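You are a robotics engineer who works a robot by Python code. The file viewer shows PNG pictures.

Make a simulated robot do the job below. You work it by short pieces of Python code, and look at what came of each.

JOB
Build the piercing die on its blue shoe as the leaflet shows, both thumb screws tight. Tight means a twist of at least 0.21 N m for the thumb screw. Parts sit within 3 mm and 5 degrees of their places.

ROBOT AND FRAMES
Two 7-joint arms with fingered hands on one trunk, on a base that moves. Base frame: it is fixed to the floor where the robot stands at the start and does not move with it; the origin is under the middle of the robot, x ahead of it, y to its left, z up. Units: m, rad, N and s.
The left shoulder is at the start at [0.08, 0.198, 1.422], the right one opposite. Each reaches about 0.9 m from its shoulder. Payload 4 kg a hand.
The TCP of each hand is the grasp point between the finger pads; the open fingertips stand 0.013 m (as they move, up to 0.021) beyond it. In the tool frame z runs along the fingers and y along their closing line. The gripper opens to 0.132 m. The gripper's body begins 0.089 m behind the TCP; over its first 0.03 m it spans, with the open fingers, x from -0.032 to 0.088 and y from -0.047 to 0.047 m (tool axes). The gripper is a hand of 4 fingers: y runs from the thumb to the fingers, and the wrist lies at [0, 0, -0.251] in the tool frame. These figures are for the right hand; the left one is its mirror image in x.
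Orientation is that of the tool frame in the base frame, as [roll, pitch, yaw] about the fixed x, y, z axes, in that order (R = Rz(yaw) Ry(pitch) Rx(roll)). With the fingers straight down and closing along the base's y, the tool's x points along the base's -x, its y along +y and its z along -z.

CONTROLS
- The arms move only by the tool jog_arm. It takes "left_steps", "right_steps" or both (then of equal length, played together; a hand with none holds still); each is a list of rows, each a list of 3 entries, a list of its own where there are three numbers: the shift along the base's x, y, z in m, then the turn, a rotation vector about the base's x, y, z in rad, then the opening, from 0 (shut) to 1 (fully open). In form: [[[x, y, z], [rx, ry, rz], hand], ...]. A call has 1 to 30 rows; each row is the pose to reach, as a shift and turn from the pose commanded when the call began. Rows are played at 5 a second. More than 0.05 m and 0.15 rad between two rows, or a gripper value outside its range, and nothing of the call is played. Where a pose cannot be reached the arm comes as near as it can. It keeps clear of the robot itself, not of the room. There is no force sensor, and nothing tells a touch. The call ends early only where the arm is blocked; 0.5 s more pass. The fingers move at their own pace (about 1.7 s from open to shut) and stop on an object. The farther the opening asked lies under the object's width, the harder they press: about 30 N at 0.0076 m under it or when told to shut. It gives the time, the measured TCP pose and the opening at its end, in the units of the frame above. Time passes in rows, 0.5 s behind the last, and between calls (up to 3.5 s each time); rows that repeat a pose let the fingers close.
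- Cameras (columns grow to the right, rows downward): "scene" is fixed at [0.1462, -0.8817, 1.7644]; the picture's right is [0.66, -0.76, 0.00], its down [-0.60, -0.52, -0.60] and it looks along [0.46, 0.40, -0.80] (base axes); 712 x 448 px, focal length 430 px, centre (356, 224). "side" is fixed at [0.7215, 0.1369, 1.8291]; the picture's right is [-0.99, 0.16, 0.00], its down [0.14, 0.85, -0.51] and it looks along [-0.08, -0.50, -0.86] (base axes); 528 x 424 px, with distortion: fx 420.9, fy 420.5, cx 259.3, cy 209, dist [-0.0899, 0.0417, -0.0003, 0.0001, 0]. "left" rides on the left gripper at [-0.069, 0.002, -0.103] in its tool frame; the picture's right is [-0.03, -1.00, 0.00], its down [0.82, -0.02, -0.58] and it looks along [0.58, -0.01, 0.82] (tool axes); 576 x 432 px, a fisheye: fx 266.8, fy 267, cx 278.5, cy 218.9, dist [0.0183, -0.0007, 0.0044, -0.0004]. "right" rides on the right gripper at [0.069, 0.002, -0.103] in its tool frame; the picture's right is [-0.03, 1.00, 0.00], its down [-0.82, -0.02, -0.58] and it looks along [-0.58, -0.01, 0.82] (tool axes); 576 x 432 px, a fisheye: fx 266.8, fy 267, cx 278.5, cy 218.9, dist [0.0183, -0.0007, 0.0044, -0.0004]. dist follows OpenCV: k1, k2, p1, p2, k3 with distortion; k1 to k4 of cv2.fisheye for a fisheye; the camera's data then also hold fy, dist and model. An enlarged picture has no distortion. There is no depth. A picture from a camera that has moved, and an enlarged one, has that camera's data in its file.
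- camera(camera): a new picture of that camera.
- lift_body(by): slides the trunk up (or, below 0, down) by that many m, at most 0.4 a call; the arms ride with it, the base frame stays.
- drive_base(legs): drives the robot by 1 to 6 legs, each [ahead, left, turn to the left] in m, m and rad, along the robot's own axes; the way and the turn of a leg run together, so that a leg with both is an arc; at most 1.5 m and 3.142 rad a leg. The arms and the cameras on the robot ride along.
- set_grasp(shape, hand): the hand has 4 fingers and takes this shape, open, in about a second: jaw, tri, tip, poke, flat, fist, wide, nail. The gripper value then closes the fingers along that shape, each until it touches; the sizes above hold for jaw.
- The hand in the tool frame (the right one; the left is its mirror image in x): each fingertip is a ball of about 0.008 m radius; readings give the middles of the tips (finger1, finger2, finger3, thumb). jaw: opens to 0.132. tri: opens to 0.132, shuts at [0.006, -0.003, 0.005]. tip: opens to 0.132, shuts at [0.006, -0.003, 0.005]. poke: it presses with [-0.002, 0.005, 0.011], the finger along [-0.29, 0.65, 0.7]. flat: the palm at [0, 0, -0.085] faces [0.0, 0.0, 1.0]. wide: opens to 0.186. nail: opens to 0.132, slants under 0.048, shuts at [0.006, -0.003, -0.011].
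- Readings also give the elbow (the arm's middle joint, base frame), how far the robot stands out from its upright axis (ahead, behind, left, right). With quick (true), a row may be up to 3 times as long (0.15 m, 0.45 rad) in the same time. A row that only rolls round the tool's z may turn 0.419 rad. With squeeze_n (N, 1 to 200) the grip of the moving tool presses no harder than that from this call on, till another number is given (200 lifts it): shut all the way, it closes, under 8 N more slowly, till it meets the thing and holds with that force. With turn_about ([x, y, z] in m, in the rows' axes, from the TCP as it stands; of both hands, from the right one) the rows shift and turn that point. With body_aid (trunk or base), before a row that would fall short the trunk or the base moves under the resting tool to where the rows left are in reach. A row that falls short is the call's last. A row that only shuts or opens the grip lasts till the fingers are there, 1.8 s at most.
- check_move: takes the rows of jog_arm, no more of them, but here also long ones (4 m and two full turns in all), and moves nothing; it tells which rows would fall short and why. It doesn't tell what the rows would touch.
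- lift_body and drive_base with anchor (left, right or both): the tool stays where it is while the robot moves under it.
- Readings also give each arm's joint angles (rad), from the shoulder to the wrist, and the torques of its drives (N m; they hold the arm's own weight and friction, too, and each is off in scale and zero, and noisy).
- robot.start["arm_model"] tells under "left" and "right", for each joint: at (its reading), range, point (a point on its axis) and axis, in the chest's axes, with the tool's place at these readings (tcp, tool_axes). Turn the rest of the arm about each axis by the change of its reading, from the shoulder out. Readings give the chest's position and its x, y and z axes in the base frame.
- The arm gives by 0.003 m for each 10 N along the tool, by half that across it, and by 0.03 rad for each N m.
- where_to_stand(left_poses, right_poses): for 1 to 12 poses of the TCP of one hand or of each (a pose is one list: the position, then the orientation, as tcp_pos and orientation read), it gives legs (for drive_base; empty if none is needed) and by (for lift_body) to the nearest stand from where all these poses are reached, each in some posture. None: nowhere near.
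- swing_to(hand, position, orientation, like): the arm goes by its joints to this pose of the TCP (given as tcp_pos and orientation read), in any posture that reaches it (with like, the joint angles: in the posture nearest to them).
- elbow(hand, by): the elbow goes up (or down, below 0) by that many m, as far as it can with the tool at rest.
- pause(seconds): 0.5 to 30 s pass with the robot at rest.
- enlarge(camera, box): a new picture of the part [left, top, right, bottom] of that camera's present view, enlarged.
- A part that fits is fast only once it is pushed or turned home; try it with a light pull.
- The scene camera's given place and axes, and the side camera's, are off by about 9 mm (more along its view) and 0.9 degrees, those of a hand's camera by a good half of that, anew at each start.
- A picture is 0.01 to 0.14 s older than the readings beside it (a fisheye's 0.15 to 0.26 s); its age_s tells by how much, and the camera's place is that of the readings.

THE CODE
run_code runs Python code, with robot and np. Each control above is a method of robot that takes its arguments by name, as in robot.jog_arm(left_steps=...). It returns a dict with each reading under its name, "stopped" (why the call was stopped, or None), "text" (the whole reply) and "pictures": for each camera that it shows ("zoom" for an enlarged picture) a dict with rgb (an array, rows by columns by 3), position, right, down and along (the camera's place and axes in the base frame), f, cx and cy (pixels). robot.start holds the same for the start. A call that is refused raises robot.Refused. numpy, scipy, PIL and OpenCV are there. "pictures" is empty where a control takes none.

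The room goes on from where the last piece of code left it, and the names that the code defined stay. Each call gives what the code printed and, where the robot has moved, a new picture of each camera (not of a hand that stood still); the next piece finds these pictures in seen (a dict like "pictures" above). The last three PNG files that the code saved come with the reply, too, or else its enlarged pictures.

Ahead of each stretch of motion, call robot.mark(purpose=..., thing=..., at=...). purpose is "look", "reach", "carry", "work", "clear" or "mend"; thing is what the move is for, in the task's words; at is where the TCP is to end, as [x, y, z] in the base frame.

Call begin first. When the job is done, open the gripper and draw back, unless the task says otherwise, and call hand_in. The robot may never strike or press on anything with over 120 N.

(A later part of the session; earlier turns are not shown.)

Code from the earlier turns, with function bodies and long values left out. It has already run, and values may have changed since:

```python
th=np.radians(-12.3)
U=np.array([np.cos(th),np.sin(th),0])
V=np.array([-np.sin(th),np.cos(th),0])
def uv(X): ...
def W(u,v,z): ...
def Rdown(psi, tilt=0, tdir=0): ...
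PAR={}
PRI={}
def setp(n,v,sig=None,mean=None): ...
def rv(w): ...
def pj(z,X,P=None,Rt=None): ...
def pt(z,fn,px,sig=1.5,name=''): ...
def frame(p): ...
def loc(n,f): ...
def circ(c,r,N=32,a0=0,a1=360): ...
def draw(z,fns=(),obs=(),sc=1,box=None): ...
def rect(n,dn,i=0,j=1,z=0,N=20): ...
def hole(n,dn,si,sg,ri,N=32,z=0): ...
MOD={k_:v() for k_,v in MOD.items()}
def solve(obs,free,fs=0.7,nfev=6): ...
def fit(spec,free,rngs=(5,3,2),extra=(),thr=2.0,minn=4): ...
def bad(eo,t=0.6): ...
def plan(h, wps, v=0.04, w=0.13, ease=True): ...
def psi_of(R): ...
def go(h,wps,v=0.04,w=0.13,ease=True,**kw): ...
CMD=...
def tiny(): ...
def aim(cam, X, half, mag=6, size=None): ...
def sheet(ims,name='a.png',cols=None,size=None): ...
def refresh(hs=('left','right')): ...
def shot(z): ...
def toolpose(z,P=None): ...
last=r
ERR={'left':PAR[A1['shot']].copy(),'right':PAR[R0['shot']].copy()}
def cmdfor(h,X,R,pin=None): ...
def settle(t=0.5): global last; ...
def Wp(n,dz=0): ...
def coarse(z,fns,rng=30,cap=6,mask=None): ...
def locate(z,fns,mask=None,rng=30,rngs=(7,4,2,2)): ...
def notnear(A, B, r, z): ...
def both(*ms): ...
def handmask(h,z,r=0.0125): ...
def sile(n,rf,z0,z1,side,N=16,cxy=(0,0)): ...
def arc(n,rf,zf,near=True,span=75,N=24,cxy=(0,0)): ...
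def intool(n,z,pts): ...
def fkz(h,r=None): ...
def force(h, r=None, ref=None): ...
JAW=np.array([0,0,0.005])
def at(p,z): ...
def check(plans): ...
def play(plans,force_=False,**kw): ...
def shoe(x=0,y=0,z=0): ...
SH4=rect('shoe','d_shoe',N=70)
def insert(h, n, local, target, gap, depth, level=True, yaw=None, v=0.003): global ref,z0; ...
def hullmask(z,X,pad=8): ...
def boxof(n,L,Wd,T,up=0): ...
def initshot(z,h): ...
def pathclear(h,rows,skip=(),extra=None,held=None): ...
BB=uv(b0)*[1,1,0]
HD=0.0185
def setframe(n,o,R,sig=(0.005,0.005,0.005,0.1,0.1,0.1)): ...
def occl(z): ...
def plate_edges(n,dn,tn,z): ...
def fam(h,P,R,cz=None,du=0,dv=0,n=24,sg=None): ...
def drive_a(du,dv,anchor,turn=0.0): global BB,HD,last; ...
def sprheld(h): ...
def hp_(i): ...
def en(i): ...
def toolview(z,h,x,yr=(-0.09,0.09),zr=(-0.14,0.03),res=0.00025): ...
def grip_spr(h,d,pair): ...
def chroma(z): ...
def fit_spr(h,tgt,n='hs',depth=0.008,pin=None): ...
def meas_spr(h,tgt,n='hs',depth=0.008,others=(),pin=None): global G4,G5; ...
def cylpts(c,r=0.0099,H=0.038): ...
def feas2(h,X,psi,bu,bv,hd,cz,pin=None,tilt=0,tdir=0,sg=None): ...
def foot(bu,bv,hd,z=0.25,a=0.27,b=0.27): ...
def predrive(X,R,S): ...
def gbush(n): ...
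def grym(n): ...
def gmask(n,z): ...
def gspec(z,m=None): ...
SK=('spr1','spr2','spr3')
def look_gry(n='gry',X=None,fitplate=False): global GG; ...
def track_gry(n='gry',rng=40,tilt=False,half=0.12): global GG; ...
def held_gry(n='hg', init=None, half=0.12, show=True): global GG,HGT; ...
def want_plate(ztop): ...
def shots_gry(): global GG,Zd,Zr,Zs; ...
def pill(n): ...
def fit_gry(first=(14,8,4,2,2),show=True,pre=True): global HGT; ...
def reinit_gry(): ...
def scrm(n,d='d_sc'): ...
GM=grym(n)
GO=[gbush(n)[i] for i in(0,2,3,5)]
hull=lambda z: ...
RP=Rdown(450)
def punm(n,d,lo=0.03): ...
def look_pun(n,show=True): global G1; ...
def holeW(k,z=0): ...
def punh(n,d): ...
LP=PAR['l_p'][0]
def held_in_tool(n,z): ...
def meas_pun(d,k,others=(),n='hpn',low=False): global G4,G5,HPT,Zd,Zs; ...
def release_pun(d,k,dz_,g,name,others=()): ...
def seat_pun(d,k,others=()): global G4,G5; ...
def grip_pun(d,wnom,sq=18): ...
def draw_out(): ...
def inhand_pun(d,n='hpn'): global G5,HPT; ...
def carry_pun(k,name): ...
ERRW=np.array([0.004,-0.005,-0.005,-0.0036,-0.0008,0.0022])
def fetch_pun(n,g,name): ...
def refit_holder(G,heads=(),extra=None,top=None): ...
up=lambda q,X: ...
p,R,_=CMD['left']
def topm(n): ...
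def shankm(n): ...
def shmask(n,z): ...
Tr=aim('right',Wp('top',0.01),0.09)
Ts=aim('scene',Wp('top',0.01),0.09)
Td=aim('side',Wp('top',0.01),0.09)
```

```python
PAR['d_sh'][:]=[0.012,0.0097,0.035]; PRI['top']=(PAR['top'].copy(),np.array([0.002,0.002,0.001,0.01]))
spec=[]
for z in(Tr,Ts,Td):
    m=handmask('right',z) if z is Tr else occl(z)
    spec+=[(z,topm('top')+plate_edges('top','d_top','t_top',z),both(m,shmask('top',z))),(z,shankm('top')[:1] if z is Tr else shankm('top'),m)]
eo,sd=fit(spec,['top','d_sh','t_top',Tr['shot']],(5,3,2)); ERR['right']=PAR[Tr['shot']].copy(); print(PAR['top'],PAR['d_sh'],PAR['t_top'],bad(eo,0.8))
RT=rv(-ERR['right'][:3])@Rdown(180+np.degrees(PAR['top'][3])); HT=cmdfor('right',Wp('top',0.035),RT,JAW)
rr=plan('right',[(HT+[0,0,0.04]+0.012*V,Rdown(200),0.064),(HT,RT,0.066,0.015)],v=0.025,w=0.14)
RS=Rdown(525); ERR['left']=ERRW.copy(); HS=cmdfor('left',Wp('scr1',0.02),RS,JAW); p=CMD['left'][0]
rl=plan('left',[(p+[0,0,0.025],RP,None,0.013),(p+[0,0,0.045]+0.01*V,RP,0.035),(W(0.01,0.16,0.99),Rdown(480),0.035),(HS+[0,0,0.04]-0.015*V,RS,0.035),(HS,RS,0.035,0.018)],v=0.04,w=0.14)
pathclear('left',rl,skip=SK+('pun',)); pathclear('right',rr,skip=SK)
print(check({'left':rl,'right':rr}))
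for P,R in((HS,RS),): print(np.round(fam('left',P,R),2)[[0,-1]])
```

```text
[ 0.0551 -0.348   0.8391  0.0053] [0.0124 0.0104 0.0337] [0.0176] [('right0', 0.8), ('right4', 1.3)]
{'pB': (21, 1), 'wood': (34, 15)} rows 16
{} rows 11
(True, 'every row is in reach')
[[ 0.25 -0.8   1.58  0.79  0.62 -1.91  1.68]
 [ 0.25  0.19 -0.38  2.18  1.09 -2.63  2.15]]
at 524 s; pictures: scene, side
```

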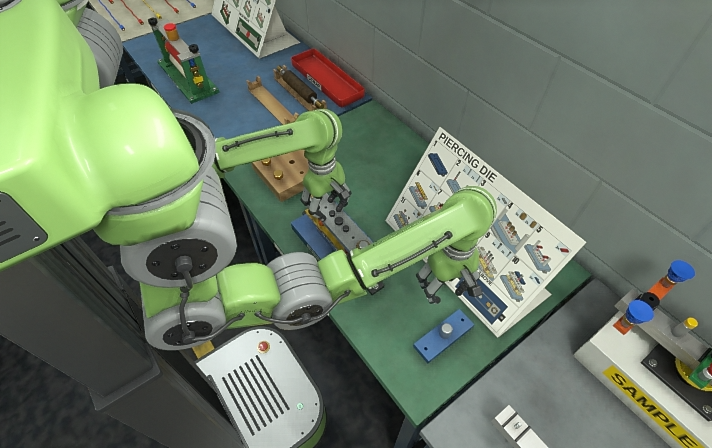

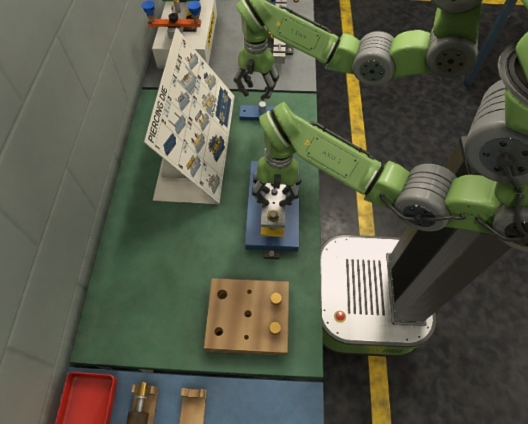

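```python
robot.mark(purpose='clear',thing='small punch',at=[float(x) for x in p+[0,0,0.045]])
go('left',[(p+[0,0,0.025],RP,None,0.013),(p+[0,0,0.045]+0.01*V,RP,0.035)],v=0.025)
robot.mark(purpose='reach',thing='blue top plate',at=[float(x) for x in HT])
drive_a(-0.055,0.0,'both'); print(BB,np.degrees(HD))
rr=plan('right',[(HT+[0,0,0.04]+0.012*V,Rdown(200),0.064),(HT,RT,0.066,0.015)],v=0.025,w=0.14)
rl=plan('left',[(W(0.005,0.16,0.99),Rdown(480),0.035),(HS+[0,0,0.04]-0.015*V,RS,0.035),(HS,RS,0.035,0.018)],v=0.04,w=0.14)
pathclear('left',rl,skip=SK+('pun',))
play({'left':rl,'right':rr})
def look_top(n='top'):
    global Tr
    settle(); refresh()
    Tr=aim('right',Wp(n,0.005),0.09,mag=4); M=topm(n)+shankm(n)[:1]
    e=locate(Tr,M,both(handmask('right',Tr),lambda q,X:shmask(n,Tr)(q,X)|(X[:,2]>PAR[n][2]+0.02)),rng=50,rngs=(8,4,2,2)); ERR['right']=PAR[Tr['shot']].copy()
    print('plate in tool',np.round(intool(n,Tr,[(0,0,0),(0.06,0,0),(-0.06,0,0)])*1000,1).tolist())
    return draw(Tr,M,e)
im=look_top()
G1=aim('left',Wp('scr1',-0.005)+0.03*V,0.075); initshot(G1,'left')
sheet([im,draw(G1,MOD['scr1']+MOD['scr2'])],'a.png',2,800)
```

```text
left t 526.5 cmd [0.0053 0.0543 0.9929] psi 90.0 read-cmd mm [-2.4 -3.7  0.1] rot [-0.003 -0.003 -0.009] open 0.0348 chest z 1.4019
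   q [-0.424, -0.63, 1.548, 0.941, 0.878, -2.354, 1.299] tau [2.4, 4.83, 12.67, 5.82, -0.14, 0.14, 0.02]
moved [-0.0576 -0.0021  0.    ] turn 0.0 None
left t 528.8 cmd [0.0053 0.0543 0.9929] psi 90.0 read-cmd mm [-2.5 -2.6  2.2] rot [ 0.001 -0.001 -0.008] open 0.0348 chest z 1.4025
   q [-0.367, -0.349, 1.415, 0.791, 0.878, -2.353, 1.241] tau [2.37, 7.4, 12.6, 5.72, -0.21, 0.18, -0.02]
right t 528.8 cmd [ 0.072 -0.3    0.975] psi 254.2 read-cmd mm [-3.2 -0.  -0.2] rot [-0.    -0.005 -0.002] open 0.035 chest z 1.4025
   q [0.227, -0.009, 1.014, 0.853, 2.26, 2.356, -0.833] tau [-1.36, 15.73, 15.14, 4.35, 0.12, 0.1, 0.21]
[-0.4642  0.0039  0.    ] -0.3145658157282775
{'pB': (24, 2), 'wood': (34, 12)} rows 13
left t 531.8 cmd [-0.0084  0.2815  0.9054] psi 165.0 read-cmd mm [-3.7 -2.2  0.1] rot [ 0.001 -0.002 -0.007] open 0.0345 chest z 1.4025
   q [0.211, -0.513, 1.384, 0.761, 0.658, -1.993, 1.754] tau [2.55, 5.76, 12.4, 6.45, -0.31, 0.2, -0.05]
right t 531.8 cmd [ 0.0584 -0.3465  0.8774] psi 180.6 read-cmd mm [-1.6  0.7 -1.5] rot [-0.008  0.002 -0.003] open 0.0649 chest z 1.4025
   q [0.325, 0.127, 0.555, 1.009, 2.429, 2.077, 0.531] tau [-1.25, 15.13, 14.16, 4.59, 0.05, 0.19, 0.12]
locate ('right', 531.8) [-1.9 -3.3 -6.4 -4.6  1.6  0.7] sd [1.5 0.8 0.5 0.  0.1 0.1] n 158 med 0.35 coarse [-12  10]
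plate in tool [[-1.2, -1.8, 39.0], [-61.2, -1.7, 39.3], [58.8, -1.9, 38.6]]
at 532 s; pictures: scene, right, left, side, a.png
```

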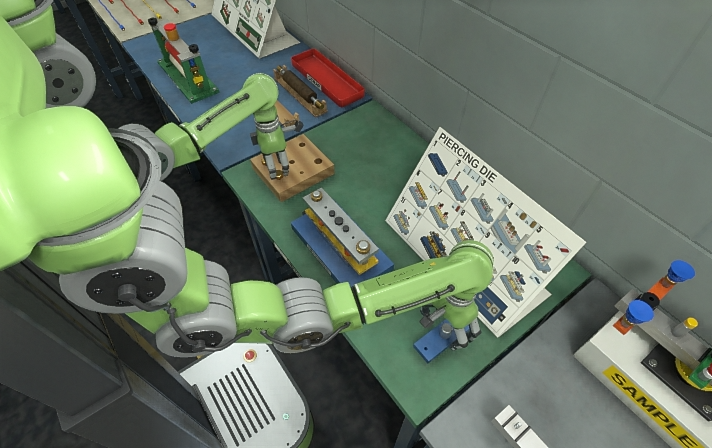

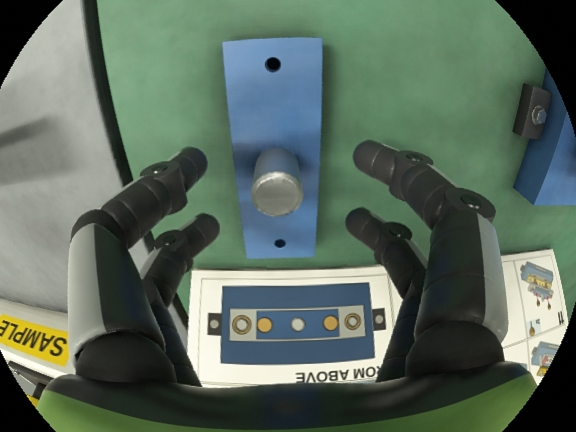

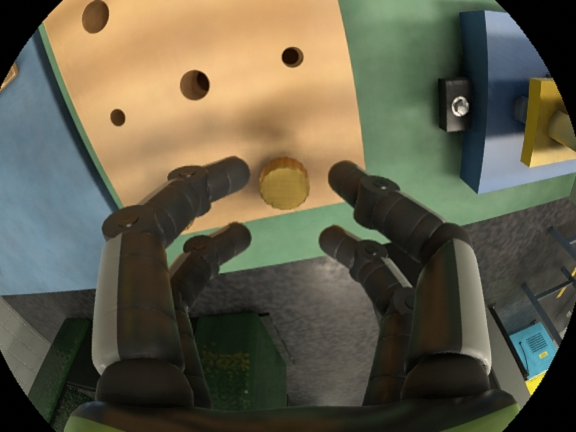

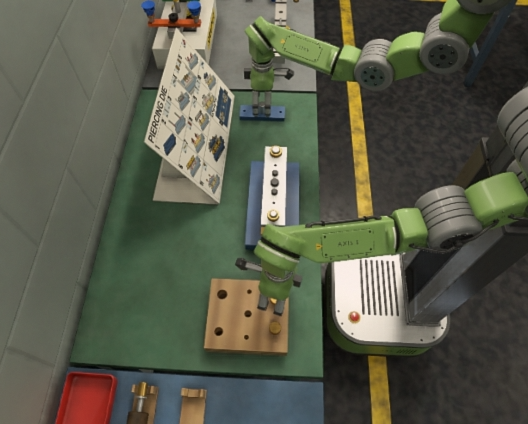

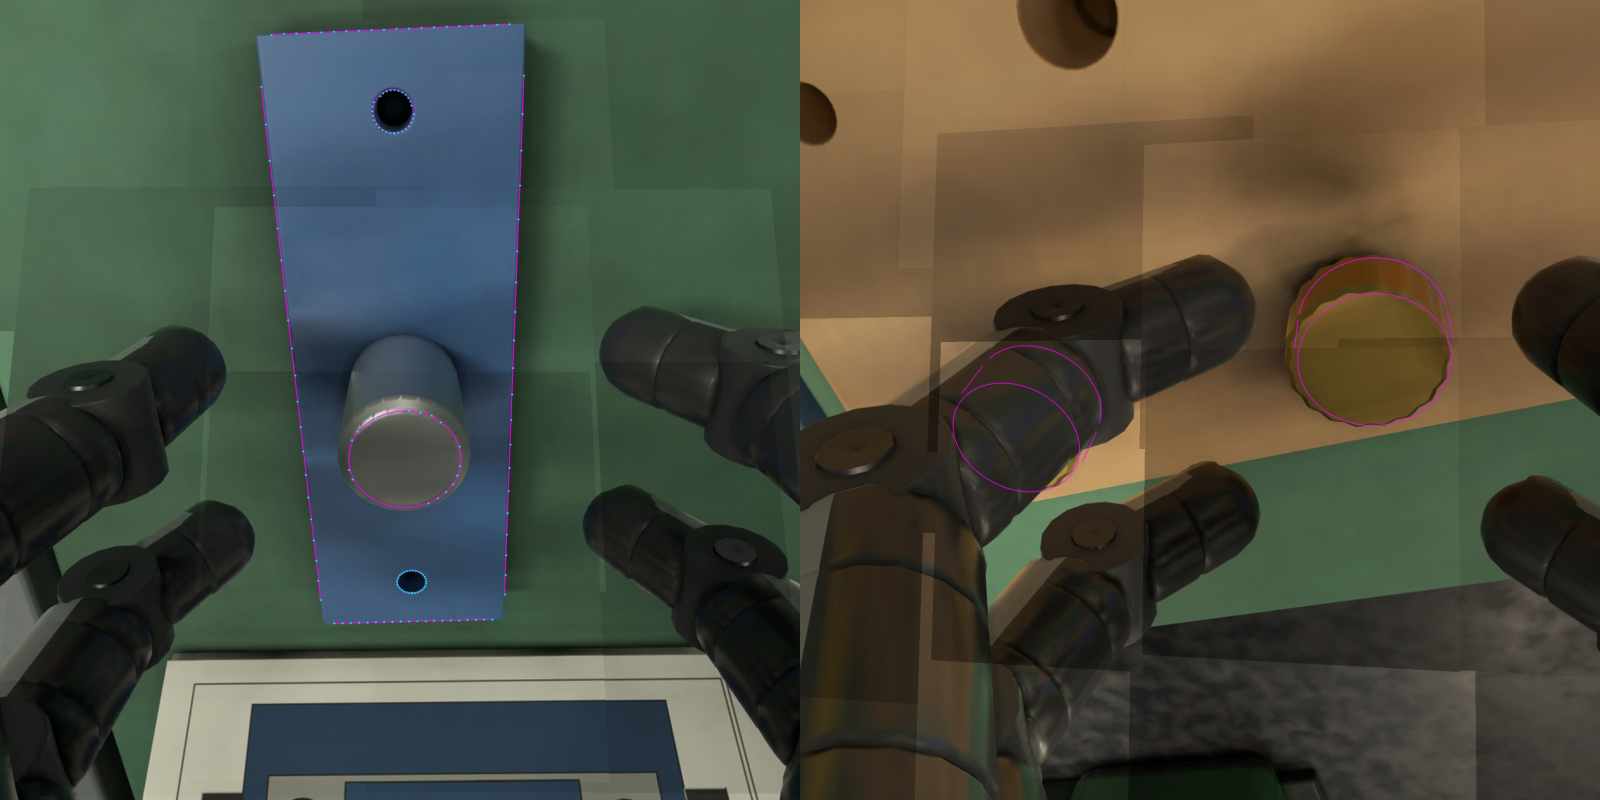

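```python
Zs=aim('scene',shoe(0,0,0.07),0.15); Zd=aim('side',shoe(0,0,0.07),0.15); n='gS'
hm=lambda z:both(gmask(n,z),occl(z),*[notnear(holeW(j),holeW(j,0.008),0.013,z) for j in(-1,0,1)])
PRI[n]=(PAR[n].copy(),np.array([0.001,0.001,0.0003,0.005,0.001,0.001]))
eo,sd=fit(sum([[(z,GM+plate_edges(n,'d_gry','t_gry',z),hm(z)),(z,GO,occl(z))] for z in(Zs,Zd)],[]),[n],(6,3,2)); print(PAR[n],sd[n],bad(eo,0.8))
HEADS=[]
for k,d_ in((-1,'d_ps'),(0,'d_pb'),(1,'d_ps')):
    PAR['sp%d'%k][:3]=uv(holeW(k,0.0086)); HEADS+=punh('sp%d'%k,d_)[:3]
im=[draw(z,GM[:4]+GM[7:]+GO+HEADS+rect('yelS','d_yel')) for z in(Zs,Zd)]
PG=cmdfor('right',Wp('top',-0.0075),RT,JAW)
robot.mark(purpose='reach',thing='blue top plate',at=[float(x) for x in PG])
go('right',[(PG+[0,0,0.015],RT,0.066,0.016),(PG,RT,0.066,0.007)])
sheet(im+[look_top()],'a.png',3,660)
```

```text
[ 0.0043 -0.0043  0.9388  1.5772 -0.0016 -0.0003] [0.     0.     0.0001 0.0006 0.0006 0.001 ] [('scene0', 0.9), ('side2', 1.4)]
right t 533.6 cmd [ 0.0598 -0.3485  0.836 ] psi 180.6 read-cmd mm [-1.4  0.4 -0.6] rot [-0.008  0.004 -0.003] open 0.0652 chest z 1.4025
   q [0.328, 0.192, 0.435, 0.946, 2.52, 1.906, 0.616] tau [-0.86, 15.13, 13.66, 4.7, 0.09, 0.2, 0.13]
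locate ('right', 533.6) [-3.7 -2.6 -5.9 -4.3  0.9  1.1] sd [1.1 0.6 0.4 0.  0.  0. ] n 140 med 0.36 coarse [ 5 -6]
plate in tool [[0.4, 0.5, -2.0], [-59.6, 0.6, -1.7], [60.4, 0.5, -2.4]]
at 534 s; pictures: scene, right, side, a.png
```

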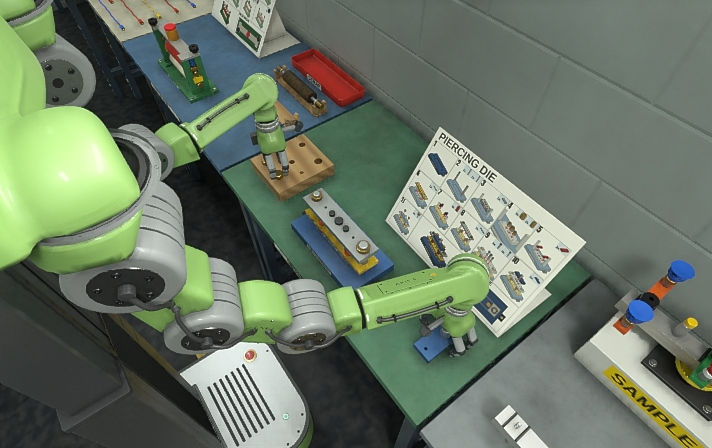

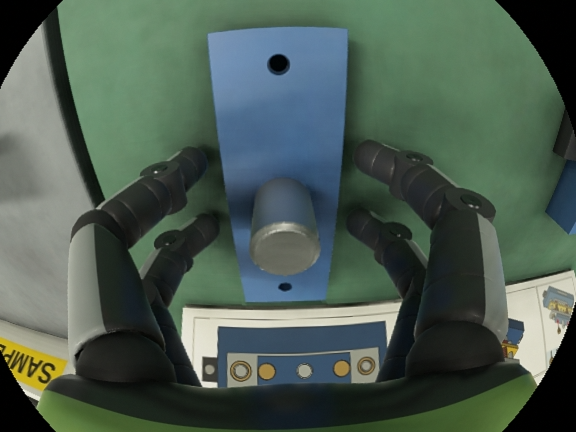

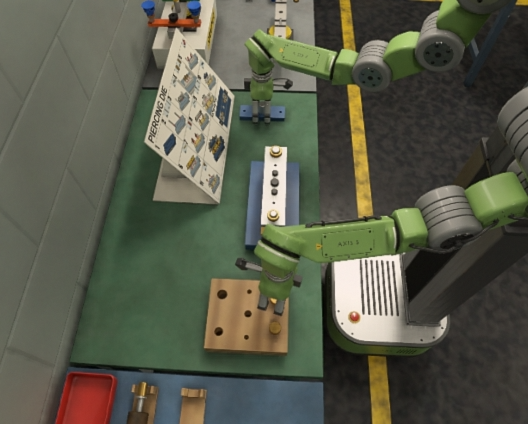

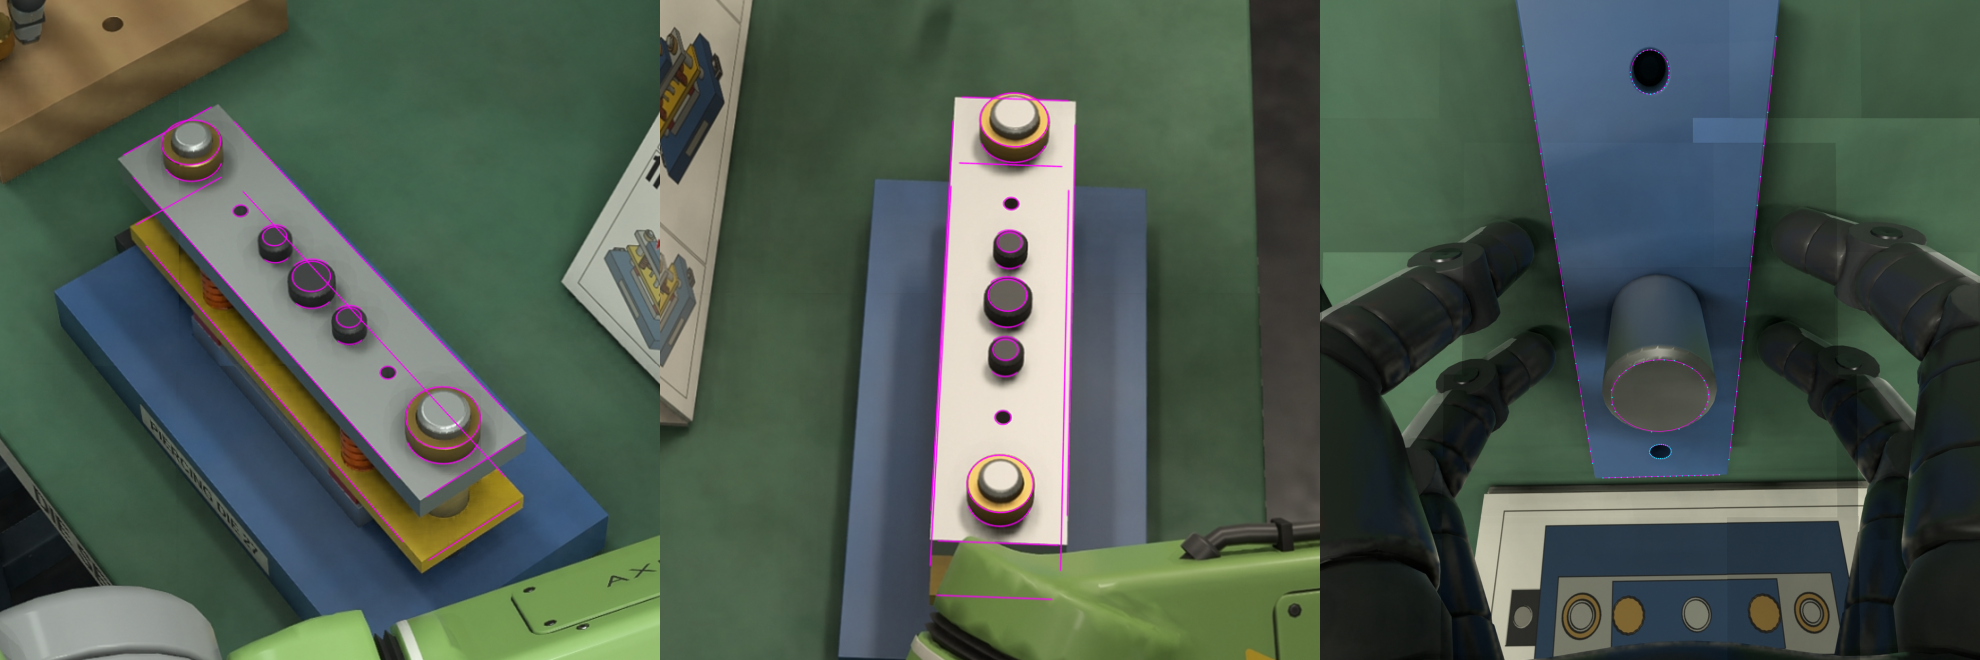

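```python
P,R,_=CMD['right']
play({'right':[(P,R,0.0),(P,R,0.0),(P,R,0.0)]},squeeze_n=30)
for i in range(4):
    f=np.array(last['right_fingertips']); w=[np.ptp(f[f[:,0]*s>0,1]) for s in(1,-1)]; print(np.round(w,4))
    if max(w)<0.0615: break
    settle(0.6)
ref=last
robot.mark(purpose='carry',thing='blue top plate',at=[float(x) for x in holeW(0,0.016)])
go('right',[(P+[0,0,0.008],None,None,0.004),(P+[0,0,0.022],None,None,0.008)],ease=False)
print('F',np.round(force('right',ref=ref),1))
HTT=held_in_tool('top',Tr)
def held_top(n='ht'):
    global Tr,HTT
    settle(); refresh(['right'])
    Tr=aim('right',CMD['right'][0],0.085,mag=4); initshot(Tr,'right')
    p,R=toolpose(Tr); setframe(n,p+R@HTT[0],R@HTT[1],[0.004]*3+[0.05]*3)
    M=topm(n)+shankm(n)[:1]; m=both(handmask('right',Tr),lambda q,X:shmask(n,Tr)(q,X)|(X[:,2]>PAR[n][2]+0.02))
    e,sd=fit([(Tr,M,m)],[n],(14,8,4,2)); HTT=held_in_tool(n,Tr)
    print('in tool',np.round(intool(n,Tr,[(0,0,0),(0.06,0,0),(-0.06,0,0),(0,0.025,0)])*1000,1).tolist(),bad(e,1.0))
    sheet([draw(Tr,M,e)],'a.png',1,700)
held_top()
```

```text
right t 536.2 cmd [ 0.0598 -0.3485  0.836 ] psi 180.6 read-cmd mm [-2.6  0.1 -2. ] rot [-0.002  0.001 -0.003] open 0.0448 chest z 1.403
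   q [0.33, 0.19, 0.435, 0.946, 2.52, 1.906, 0.614] tau [-2.17, 17.34, 16.44, 5.88, 0.06, 0.44, 0.15]
[0.0596 0.0585]
right t 538.1 cmd [ 0.0598 -0.3485  0.858 ] psi 180.6 read-cmd mm [-3.9 -0.1  0.3] rot [-0.004  0.002 -0.003] open 0.0448 chest z 1.4034
   q [0.33, 0.152, 0.503, 0.99, 2.468, 2.005, 0.564] tau [-1.51, 20.29, 20.29, 7.27, 0.0, 0.29, 0.11]
F [ 1.4  0.8 -8. ]
in tool [[0.3, 0.7, -2.9], [-59.7, 0.7, -2.7], [60.3, 0.7, -3.0], [0.3, 25.7, -3.0]] [('right4', 1.7)]
at 539 s; pictures: scene, right, side, a.png
```

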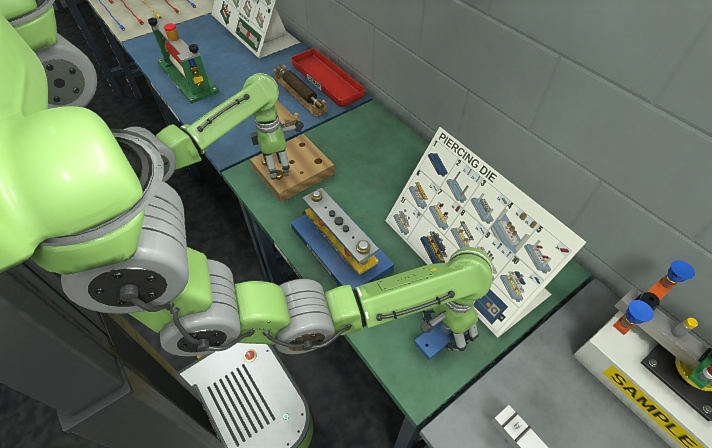

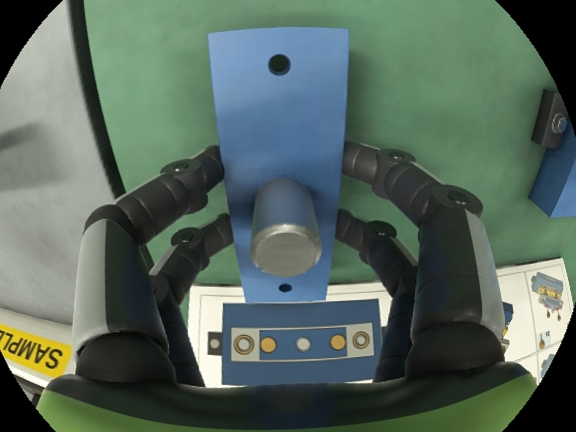

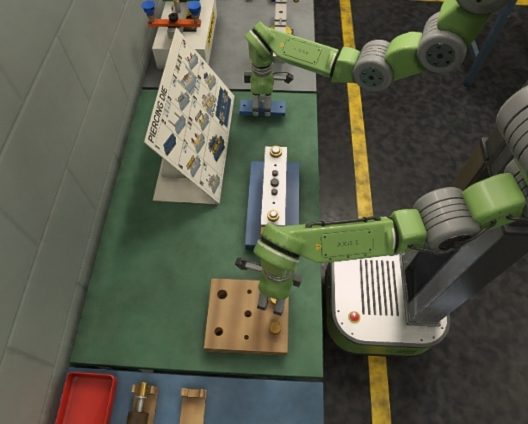

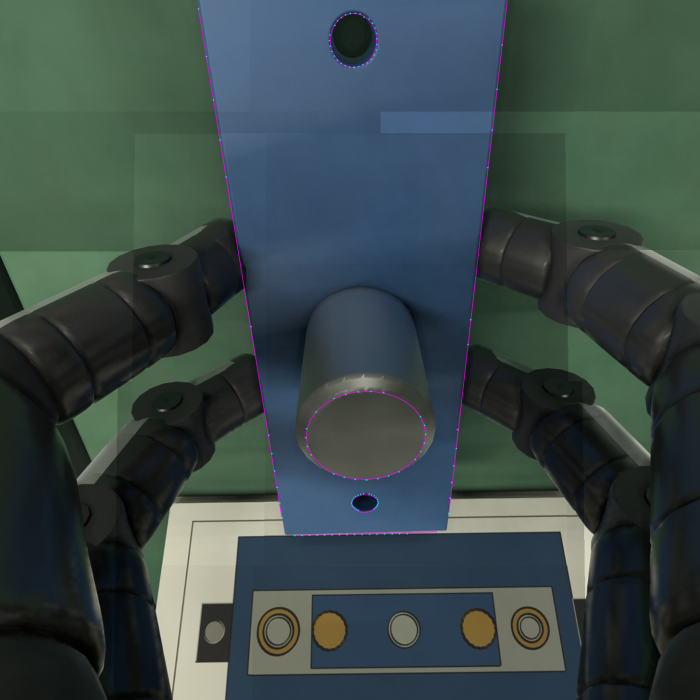

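```python
TT=PAR['t_top'][0]; print(TT)
ERR['right']=np.array([0.0,-0.001,-0.005,-0.0043,0.0,0.0015])
Rw=rv([0,0,PAR['gS'][3]+th]); Rt=Rw@HTT[1].T; PH=holeW(0,0.015+TT)-Rt@HTT[0]-ERR['right'][3:]; RH=rv(-ERR['right'][:3])@Rt; print(uv(PH),psi_of(RH))
TS=np.array([[x,y,0.006,0.009] for x in np.linspace(-0.064,0.064,12) for y in(-0.017,0.017)])
p=CMD['right'][0]
rr=plan('right',[(p+[0,0,0.04]+0.01*V-0.005*U,Rdown(188),None),(W(0.035,-0.26,0.965),Rdown(225),None),(W(0.02,-0.16,0.99),Rdown(255),None),(W(0.01,-0.06,0.99),RH,None),(at(PH,0.985),RH,None,0.02),(PH,RH,None,0.007)],v=0.028,w=0.11)
pathclear('right',rr,held=TS,skip=SK)
play({'right':rr})
def meas_top(n='ht',show=True,holder=True):
    global Tr,Zs,Zd,HTT
    settle(); refresh(['right'])
    Tr=aim('right',holeW(0,0.01)-0.035*V,0.15,mag=4); initshot(Tr,'right'); Zs=aim('scene',holeW(0,0.01),0.14); Zd=aim('side',holeW(0,0.01),0.14)
    p,R=toolpose(Tr); setframe(n,p+R@HTT[0],R@HTT[1],[0.004]*3+[0.05]*3)
    th_=lambda z:both(hullmask(z,boxof(n,0.148,0.054,TT+0.001,0.001),5),shmask(n,z))
    gh=lambda z:hullmask(z,boxof('gS',0.245,0.062,0.015,0.001),6)
    locate(Tr,GM[:4]+GO,both(handmask('right',Tr),th_(Tr)),rng=40,rngs=(8,4,2))
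    p,R=toolpose(Tr); setframe(n,p+R@HTT[0],R@HTT[1],[0.004]*3+[0.05]*3)
    PRI['gS']=(PAR['gS'].copy(),np.array([0.0007,0.0007,0.0002,0.004,0.001,0.001])); PRI[Tr['shot']]=(PAR[Tr['shot']].copy(),np.array([0.01]*3+[0.004]*3))
    hr=handmask('right',Tr)
    spec=[(Tr,topm(n),both(hr,shmask(n,Tr))),(Tr,shankm(n)[:1],hr),(Tr,GM[:4],both(hr,th_(Tr),gmask('gS',Tr))),(Tr,GO,both(hr,th_(Tr))),(Tr,SH4,both(hr,th_(Tr),gh(Tr)))]
    for z in(Zs,Zd):
        o_=occl(z); spec+=[(z,topm(n)+plate_edges(n,'d_top','t_top',z),both(o_,shmask(n,z))),(z,GM[:4],both(o_,th_(z),gmask('gS',z))),(z,GO,both(o_,th_(z)))]
    eo,sd=fit(spec,[n,'gS',Tr['shot']],(10,6,3,2,2)); ERR['right']=PAR[Tr['shot']].copy(); HTT=held_in_tool(n,Tr)
    o,Rn=frame(PAR[n]); print('holder',PAR['gS'],'ERR',np.round(ERR['right']*1000,1),'in tool',np.round(HTT[0]*1000,1),bad(eo,1.2))
    print('tilt',PAR[n][4:],'dyaw',round(PAR[n][3]-PAR['gS'][3],4),'ends (bottom - holder hole)',[np.round((uv(o+Rn@[s*0.058,0,-TT])-uv(holeW(2*s)))*1000,2).tolist() for s in(-1,1)])
    sheet([draw(z,topm(n)+shankm(n)+GO,eo) for z in(Tr,Zs,Zd)],'a.png',3,660) if show else tiny()
meas_top()
```

```text
0.017588140655716483
[ 0.0092 -0.0031  0.967 ] 270.6836369813775
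{'leaf': (42, 0), 'pA': (16, 12), 'pB': (18, 22)} rows 23
right t 544.4 cmd [ 0.0092 -0.0031  0.967 ] psi 270.7 read-cmd mm [-2.3 -0.  -0.6] rot [-0.002 -0.007 -0.002] open 0.0448 chest z 1.4026
   q [-0.461, -0.129, 0.984, 1.051, 2.208, 2.429, -0.487] tau [-1.04, 17.97, 21.03, 7.41, 0.09, 0.16, 0.12]
locate ('right', 544.4) [-2.4 -1.9 -5.  -4.2  0.4  1.3] sd [0.8 2.3 0.5 0.1 0.1 0.1] n 77 med 0.47 coarse [-1 -1]
holder [ 0.0044 -0.0042  0.9387  1.5794 -0.001  -0.0002] ERR [-2.2 -5.9 -3.1 -4.4  0.3  0.8] in tool [ 0.4  0.7 -2.2] [('right5', 1.5)]
tilt [-0.0051 -0.0053] dyaw -0.0008 ends (bottom - holder hole) [[-0.23, 0.23, 13.86], [-0.13, -0.17, 13.38]]
at 545 s; pictures: scene, right, side, a.png
```

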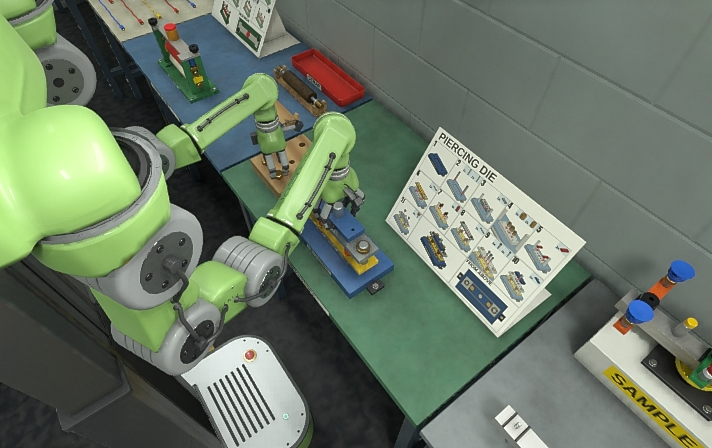

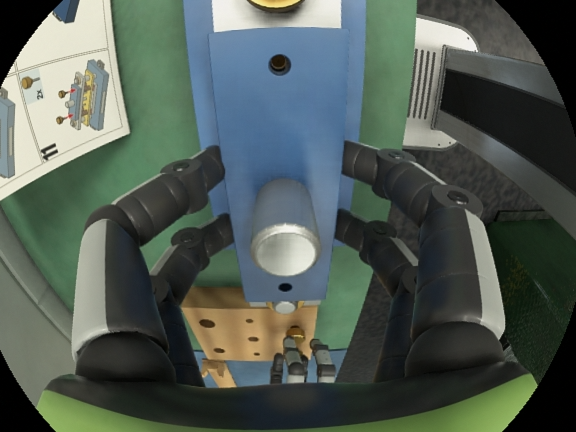

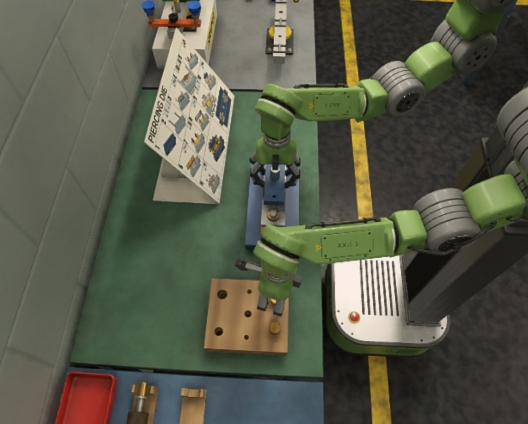

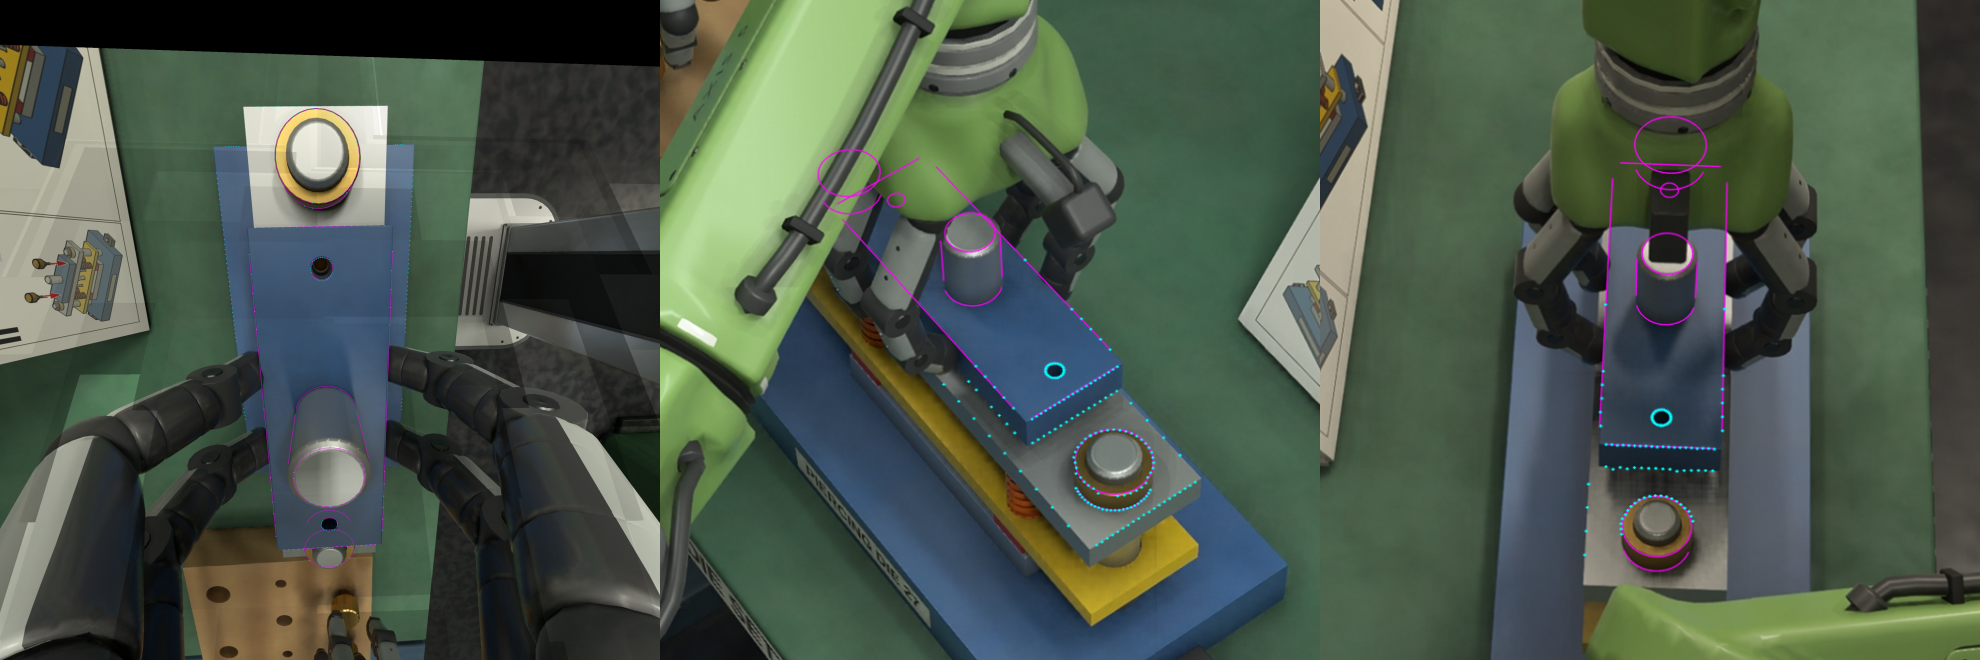

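```python
p0,R1,g=CMD['right']; ref=last; k0_=fkz('right'); p1=p0+0.0002*U
play({'right':[(p1-[0,0,d],R1,g) for d in(0.002,0.004,0.006,0.008,0.010,0.012)]})
print('fk',np.round((fkz('right')-k0_)*1000,1),'F',np.round(force('right',ref=ref),1))
meas_top(show=False)
```

```text
right t 546.5 cmd [ 0.0094 -0.0031  0.955 ] psi 270.7 read-cmd mm [-3.3  0.1 -0.8] rot [-0.002 -0.007 -0.002] open 0.0448 chest z 1.4026
   q [-0.461, -0.124, 0.944, 1.063, 2.238, 2.388, -0.457] tau [-0.77, 18.16, 20.91, 7.48, 0.16, 0.14, 0.24]
fk [ -1.   -0.4 -12.2] F [ 1.3  1.8 -1.4]
locate ('right', 546.5) [ 0.2 -5.7 -3.2 -5.2  0.   0.9] sd [0.5 1.3 0.2 0.  0.  0. ] n 101 med 0.48 coarse [-5  3]
holder [ 0.0044 -0.0043  0.9385  1.5795 -0.0024 -0.0005] ERR [-1.8 -6.4 -3.1 -5.3 -0.   0.7] in tool [ 0.4  0.7 -2.1] [('right5', 1.5), ('right0', 1.8), ('right1', 1.3), ('side2', 1.3)]
tilt [-0.005  -0.0046] dyaw -0.0009 ends (bottom - holder hole) [[-0.79, -0.13, 1.92], [-0.67, -0.53, 1.62]]
at 547 s; pictures: scene, right, side, t.png
```

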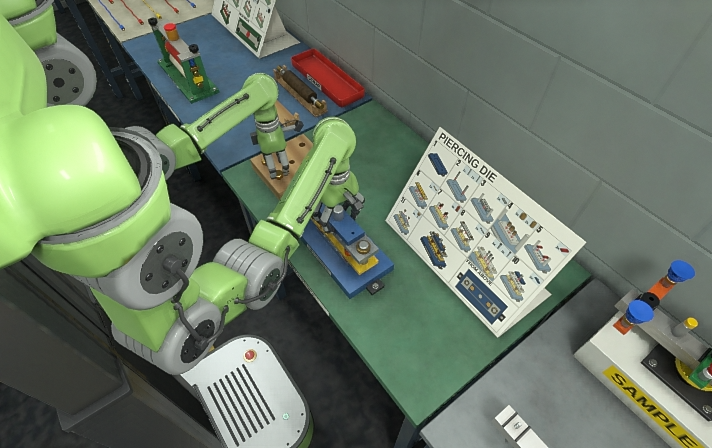

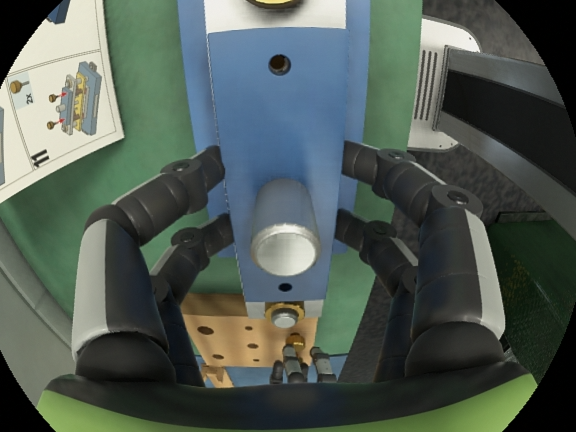

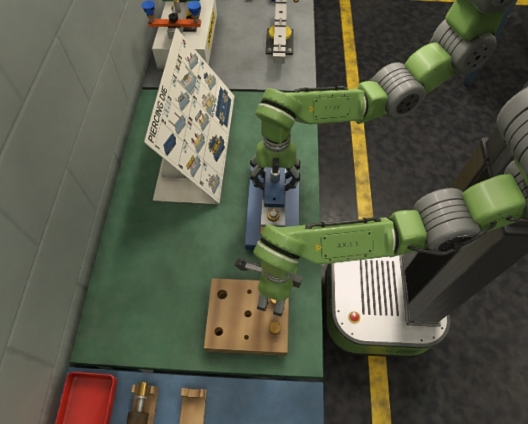

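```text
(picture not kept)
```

```python
p0,R1,g=CMD['right']; ref=last; k0_=fkz('right'); p1=p0+0.0007*U+0.0003*V
play({'right':[(p1,R1,g),(p1-[0,0,0.001],R1,g),(p1-[0,0,0.0025],R1,g),(p1-[0,0,0.004],R1,g)]})
print('fk',np.round((fkz('right')-k0_)*1000,1),'F',np.round(force('right',ref=ref),1))
meas_top(show=False)
Th=aim('right',holeW(-2,0.01),0.012); sheet([draw(Th,[GM[8],GM[7]]+topm('ht')[4:]),Th],'a.png',2,600)
```

```text
right t 548.0 cmd [ 0.0101 -0.0028  0.951 ] psi 270.7 read-cmd mm [-3.3  0.6  3.1] rot [ 0.    -0.007 -0.002] open 0.0417 chest z 1.4029
   q [-0.459, -0.113, 0.934, 1.059, 2.244, 2.381, -0.452] tau [-0.48, 16.28, 17.51, 5.82, -0.04, -0.02, 0.07]
fk [ 2.5  0.5 -0.7] F [-3.3  0.3  7.5]
locate ('right', 548.0) [-8.8 -5.1 -5.2 -4.9 -0.8  1.1] sd [0.7 1.7 0.4 0.  0.  0. ] n 84 med 0.40 coarse [ 3 17]
holder [ 0.0047 -0.0042  0.9384  1.5806 -0.0028 -0.0004] ERR [-1.3 -7.1 -3.8 -4.6  0.1  4. ] in tool [ 0.4  0.5 -1.5] [('right5', 1.5), ('right0', 1.6)]
tilt [-0.0018 -0.0005] dyaw 0.0047 ends (bottom - holder hole) [[0.73, 0.42, 0.45], [0.2, 0.01, 0.56]]
at 549 s; pictures: scene, right, side, t.png, a.png
```

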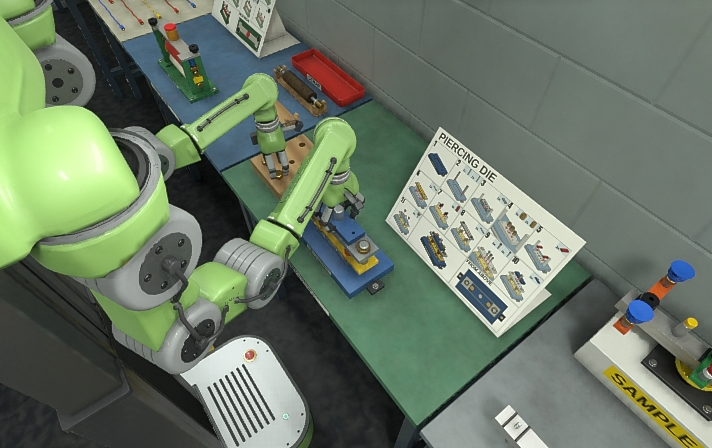

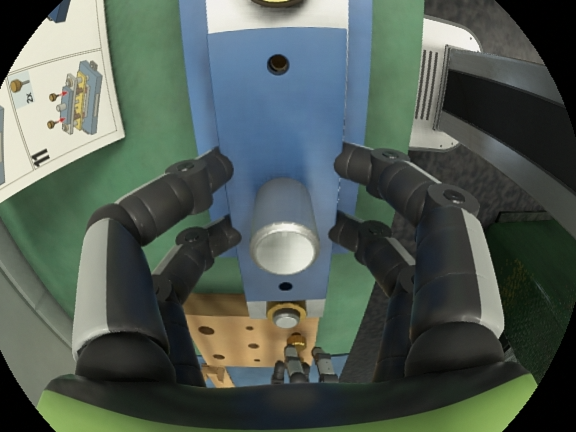

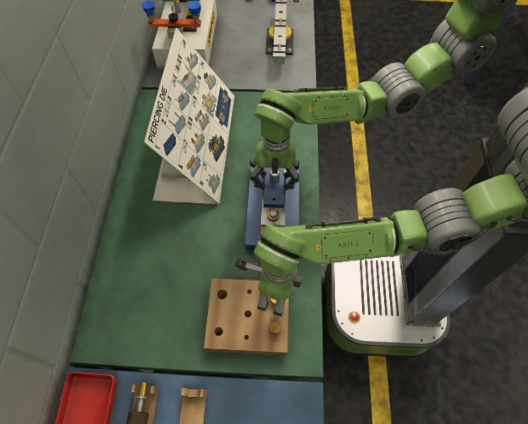

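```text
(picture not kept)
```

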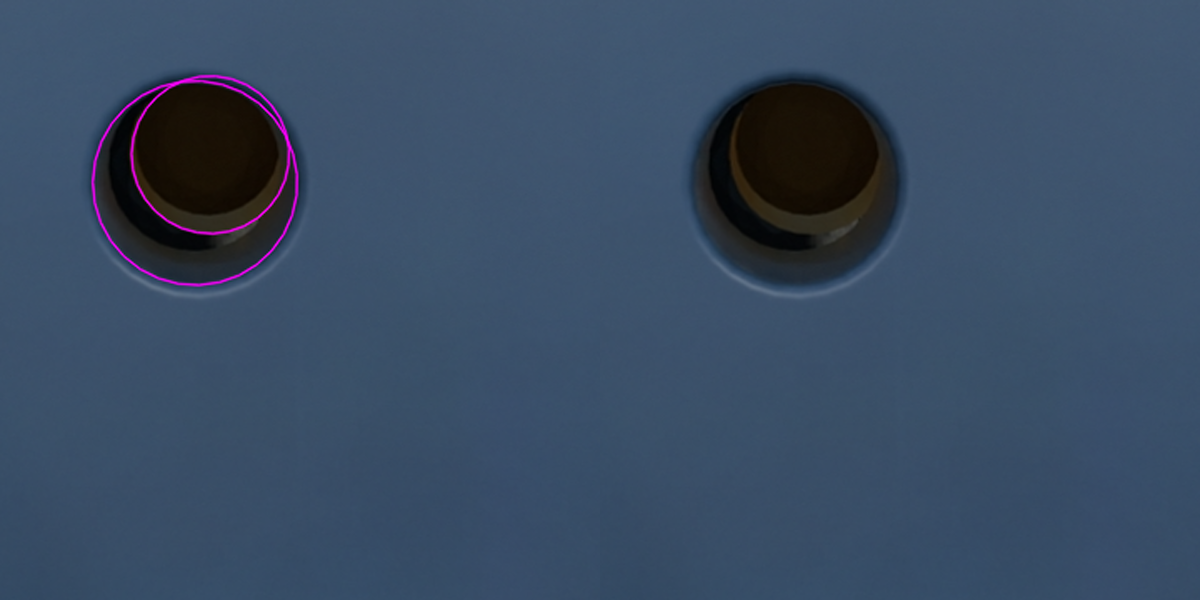

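```python
p,R,_=CMD['right']; RV=Rdown(270,22,90); PV=W(0.03,-0.27,1.015)
robot.mark(purpose='clear',thing='blue top plate',at=[float(x) for x in PV])
play({'right':[(p+[0,0,0.002],R,0.066),(p+[0,0,0.002],R,0.066)]})
f=np.array(last['right_fingertips']); print(f.tolist())
if np.abs(f[:,1]).min()<0.035: settle(0.6); print(last['right_fingertips'])
def look_scr(n,show=True,depth=0.0045):
    global G1
    settle(); refresh(['left'])
    G1=aim('left',Wp(n,-0.005),0.035); M=MOD[n][:2]
    s=shot(G1); PAR[s]=ERR['left'].copy(); PRI[s]=(PAR[s].copy(),np.array([0.002]*3+[0.003,0.003,0.001]))
    m=handmask('left',G1,0.01); d,X=coarse(G1,M,60,mask=m); Xm=X.mean(0); solve([pt(G1,lambda P,c:Xm,pj(G1,Xm)+d,0.5)],[s])
    e,sd=fit([(G1,M,m)],[s],(10,6,4)); ERR['left']=PAR[s].copy()
    p,R=toolpose(G1); d=R.T@(Wp(n,-depth)-p)-JAW; print('ERR',np.round(ERR['left']*1000,1),'target - centre (tool) mm',np.round(d*1000,1))
    sheet([draw(G1,M,e)],'a.png',1,600) if show else tiny()
    return R@d
look_scr('scr1',False)
RS2=rv(-ERR['left'][:3]*[1,1,0])@RS; PG=cmdfor('left',Wp('scr1',-0.0045),RS2,JAW)
rr=plan('right',[(p+[0,0,0.03],None,None,0.013),(p+[0,0,0.058]-0.005*V,None,None,0.025),(W(0.02,-0.12,1.015),Rdown(270,8,90),None),(PV,RV,None)],v=0.035)
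rl=plan('left',[(PG,RS2,0.026)],v=0.006)
robot.mark(purpose='reach',thing='thumb screw',at=[float(x) for x in PG])
play({'right':rr,'left':rl})
d=look_scr('scr1')
```

```text
right t 549.5 cmd [ 0.0101 -0.0028  0.953 ] psi 270.7 read-cmd mm [-4.2  1.7  0.7] rot [-0.002 -0.007 -0.002] open 0.0575 chest z 1.4028
   q [-0.461, -0.113, 0.93, 1.059, 2.244, 2.379, -0.45] tau [-1.38, 14.06, 14.54, 4.49, 0.09, 0.09, 0.21]
[[0.0179, 0.0345, 0.0049], [-0.018, 0.0357, 0.0051], [-0.0182, -0.0351, 0.0043], [0.0179, -0.0366, 0.0042]]
[[0.0179, 0.0408, 0.005], [-0.0179, 0.0408, 0.0047], [-0.0181, -0.0416, 0.0053], [0.0182, -0.0405, 0.0048]]
ERR [ 4.1 -5.1 -5.  -4.6 -0.7  0.7] target - centre (tool) mm [-0.9  0.2 23. ]
right t 554.0 cmd [ 0.03  -0.27   1.015] psi 270.0 read-cmd mm [-3.2 -0.4 -2.2] rot [-0.    -0.001 -0.004] open 0.0662 chest z 1.4035
   q [0.391, -0.15, 1.241, 0.784, 2.426, 2.649, -1.36] tau [-1.4, 13.55, 15.76, 4.6, 0.35, 0.48, 0.21]
left t 554.0 cmd [-0.0074  0.2816  0.8824] psi 165.0 read-cmd mm [-3.  -2.   1.3] rot [ 0.005 -0.001 -0.008] open 0.0259 chest z 1.4035
   q [0.213, -0.449, 1.239, 0.822, 0.648, -1.972, 1.742] tau [2.36, 5.28, 12.23, 6.03, -0.22, 0.08, 0.02]
ERR [ 4.  -5.1 -5.  -5.2 -1.4  0.4] target - centre (tool) mm [-0.2  0.9 -0.3]
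at 555 s; pictures: scene, right, left, side, t.png, a.png
```

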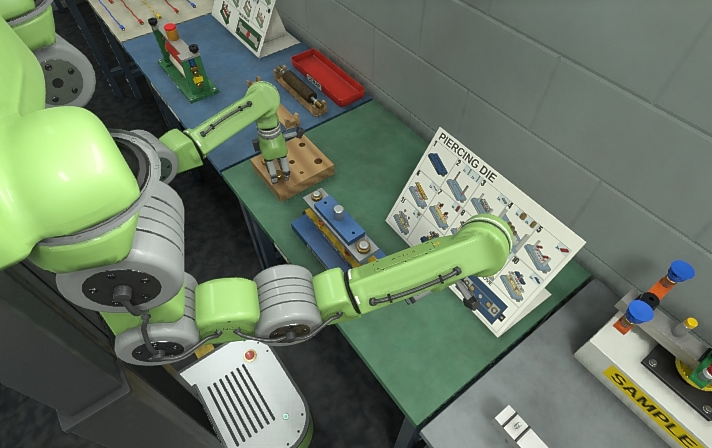

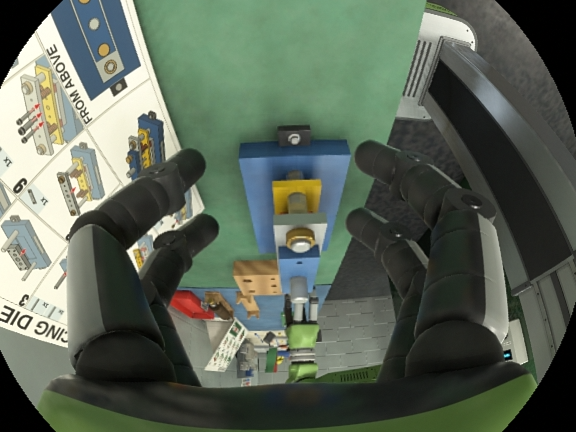

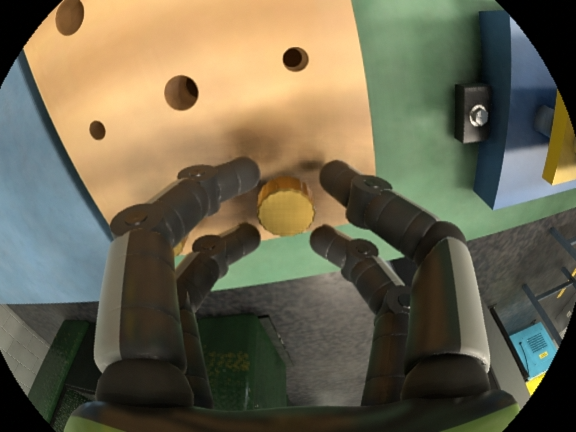

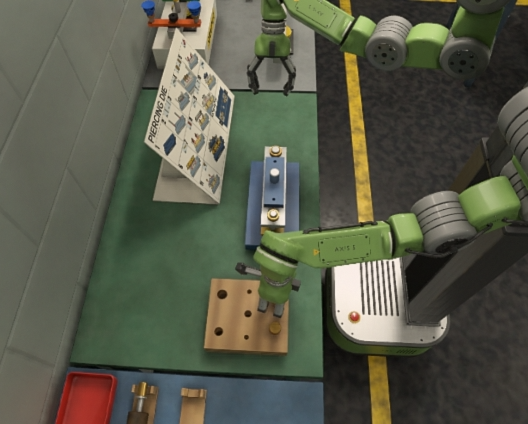

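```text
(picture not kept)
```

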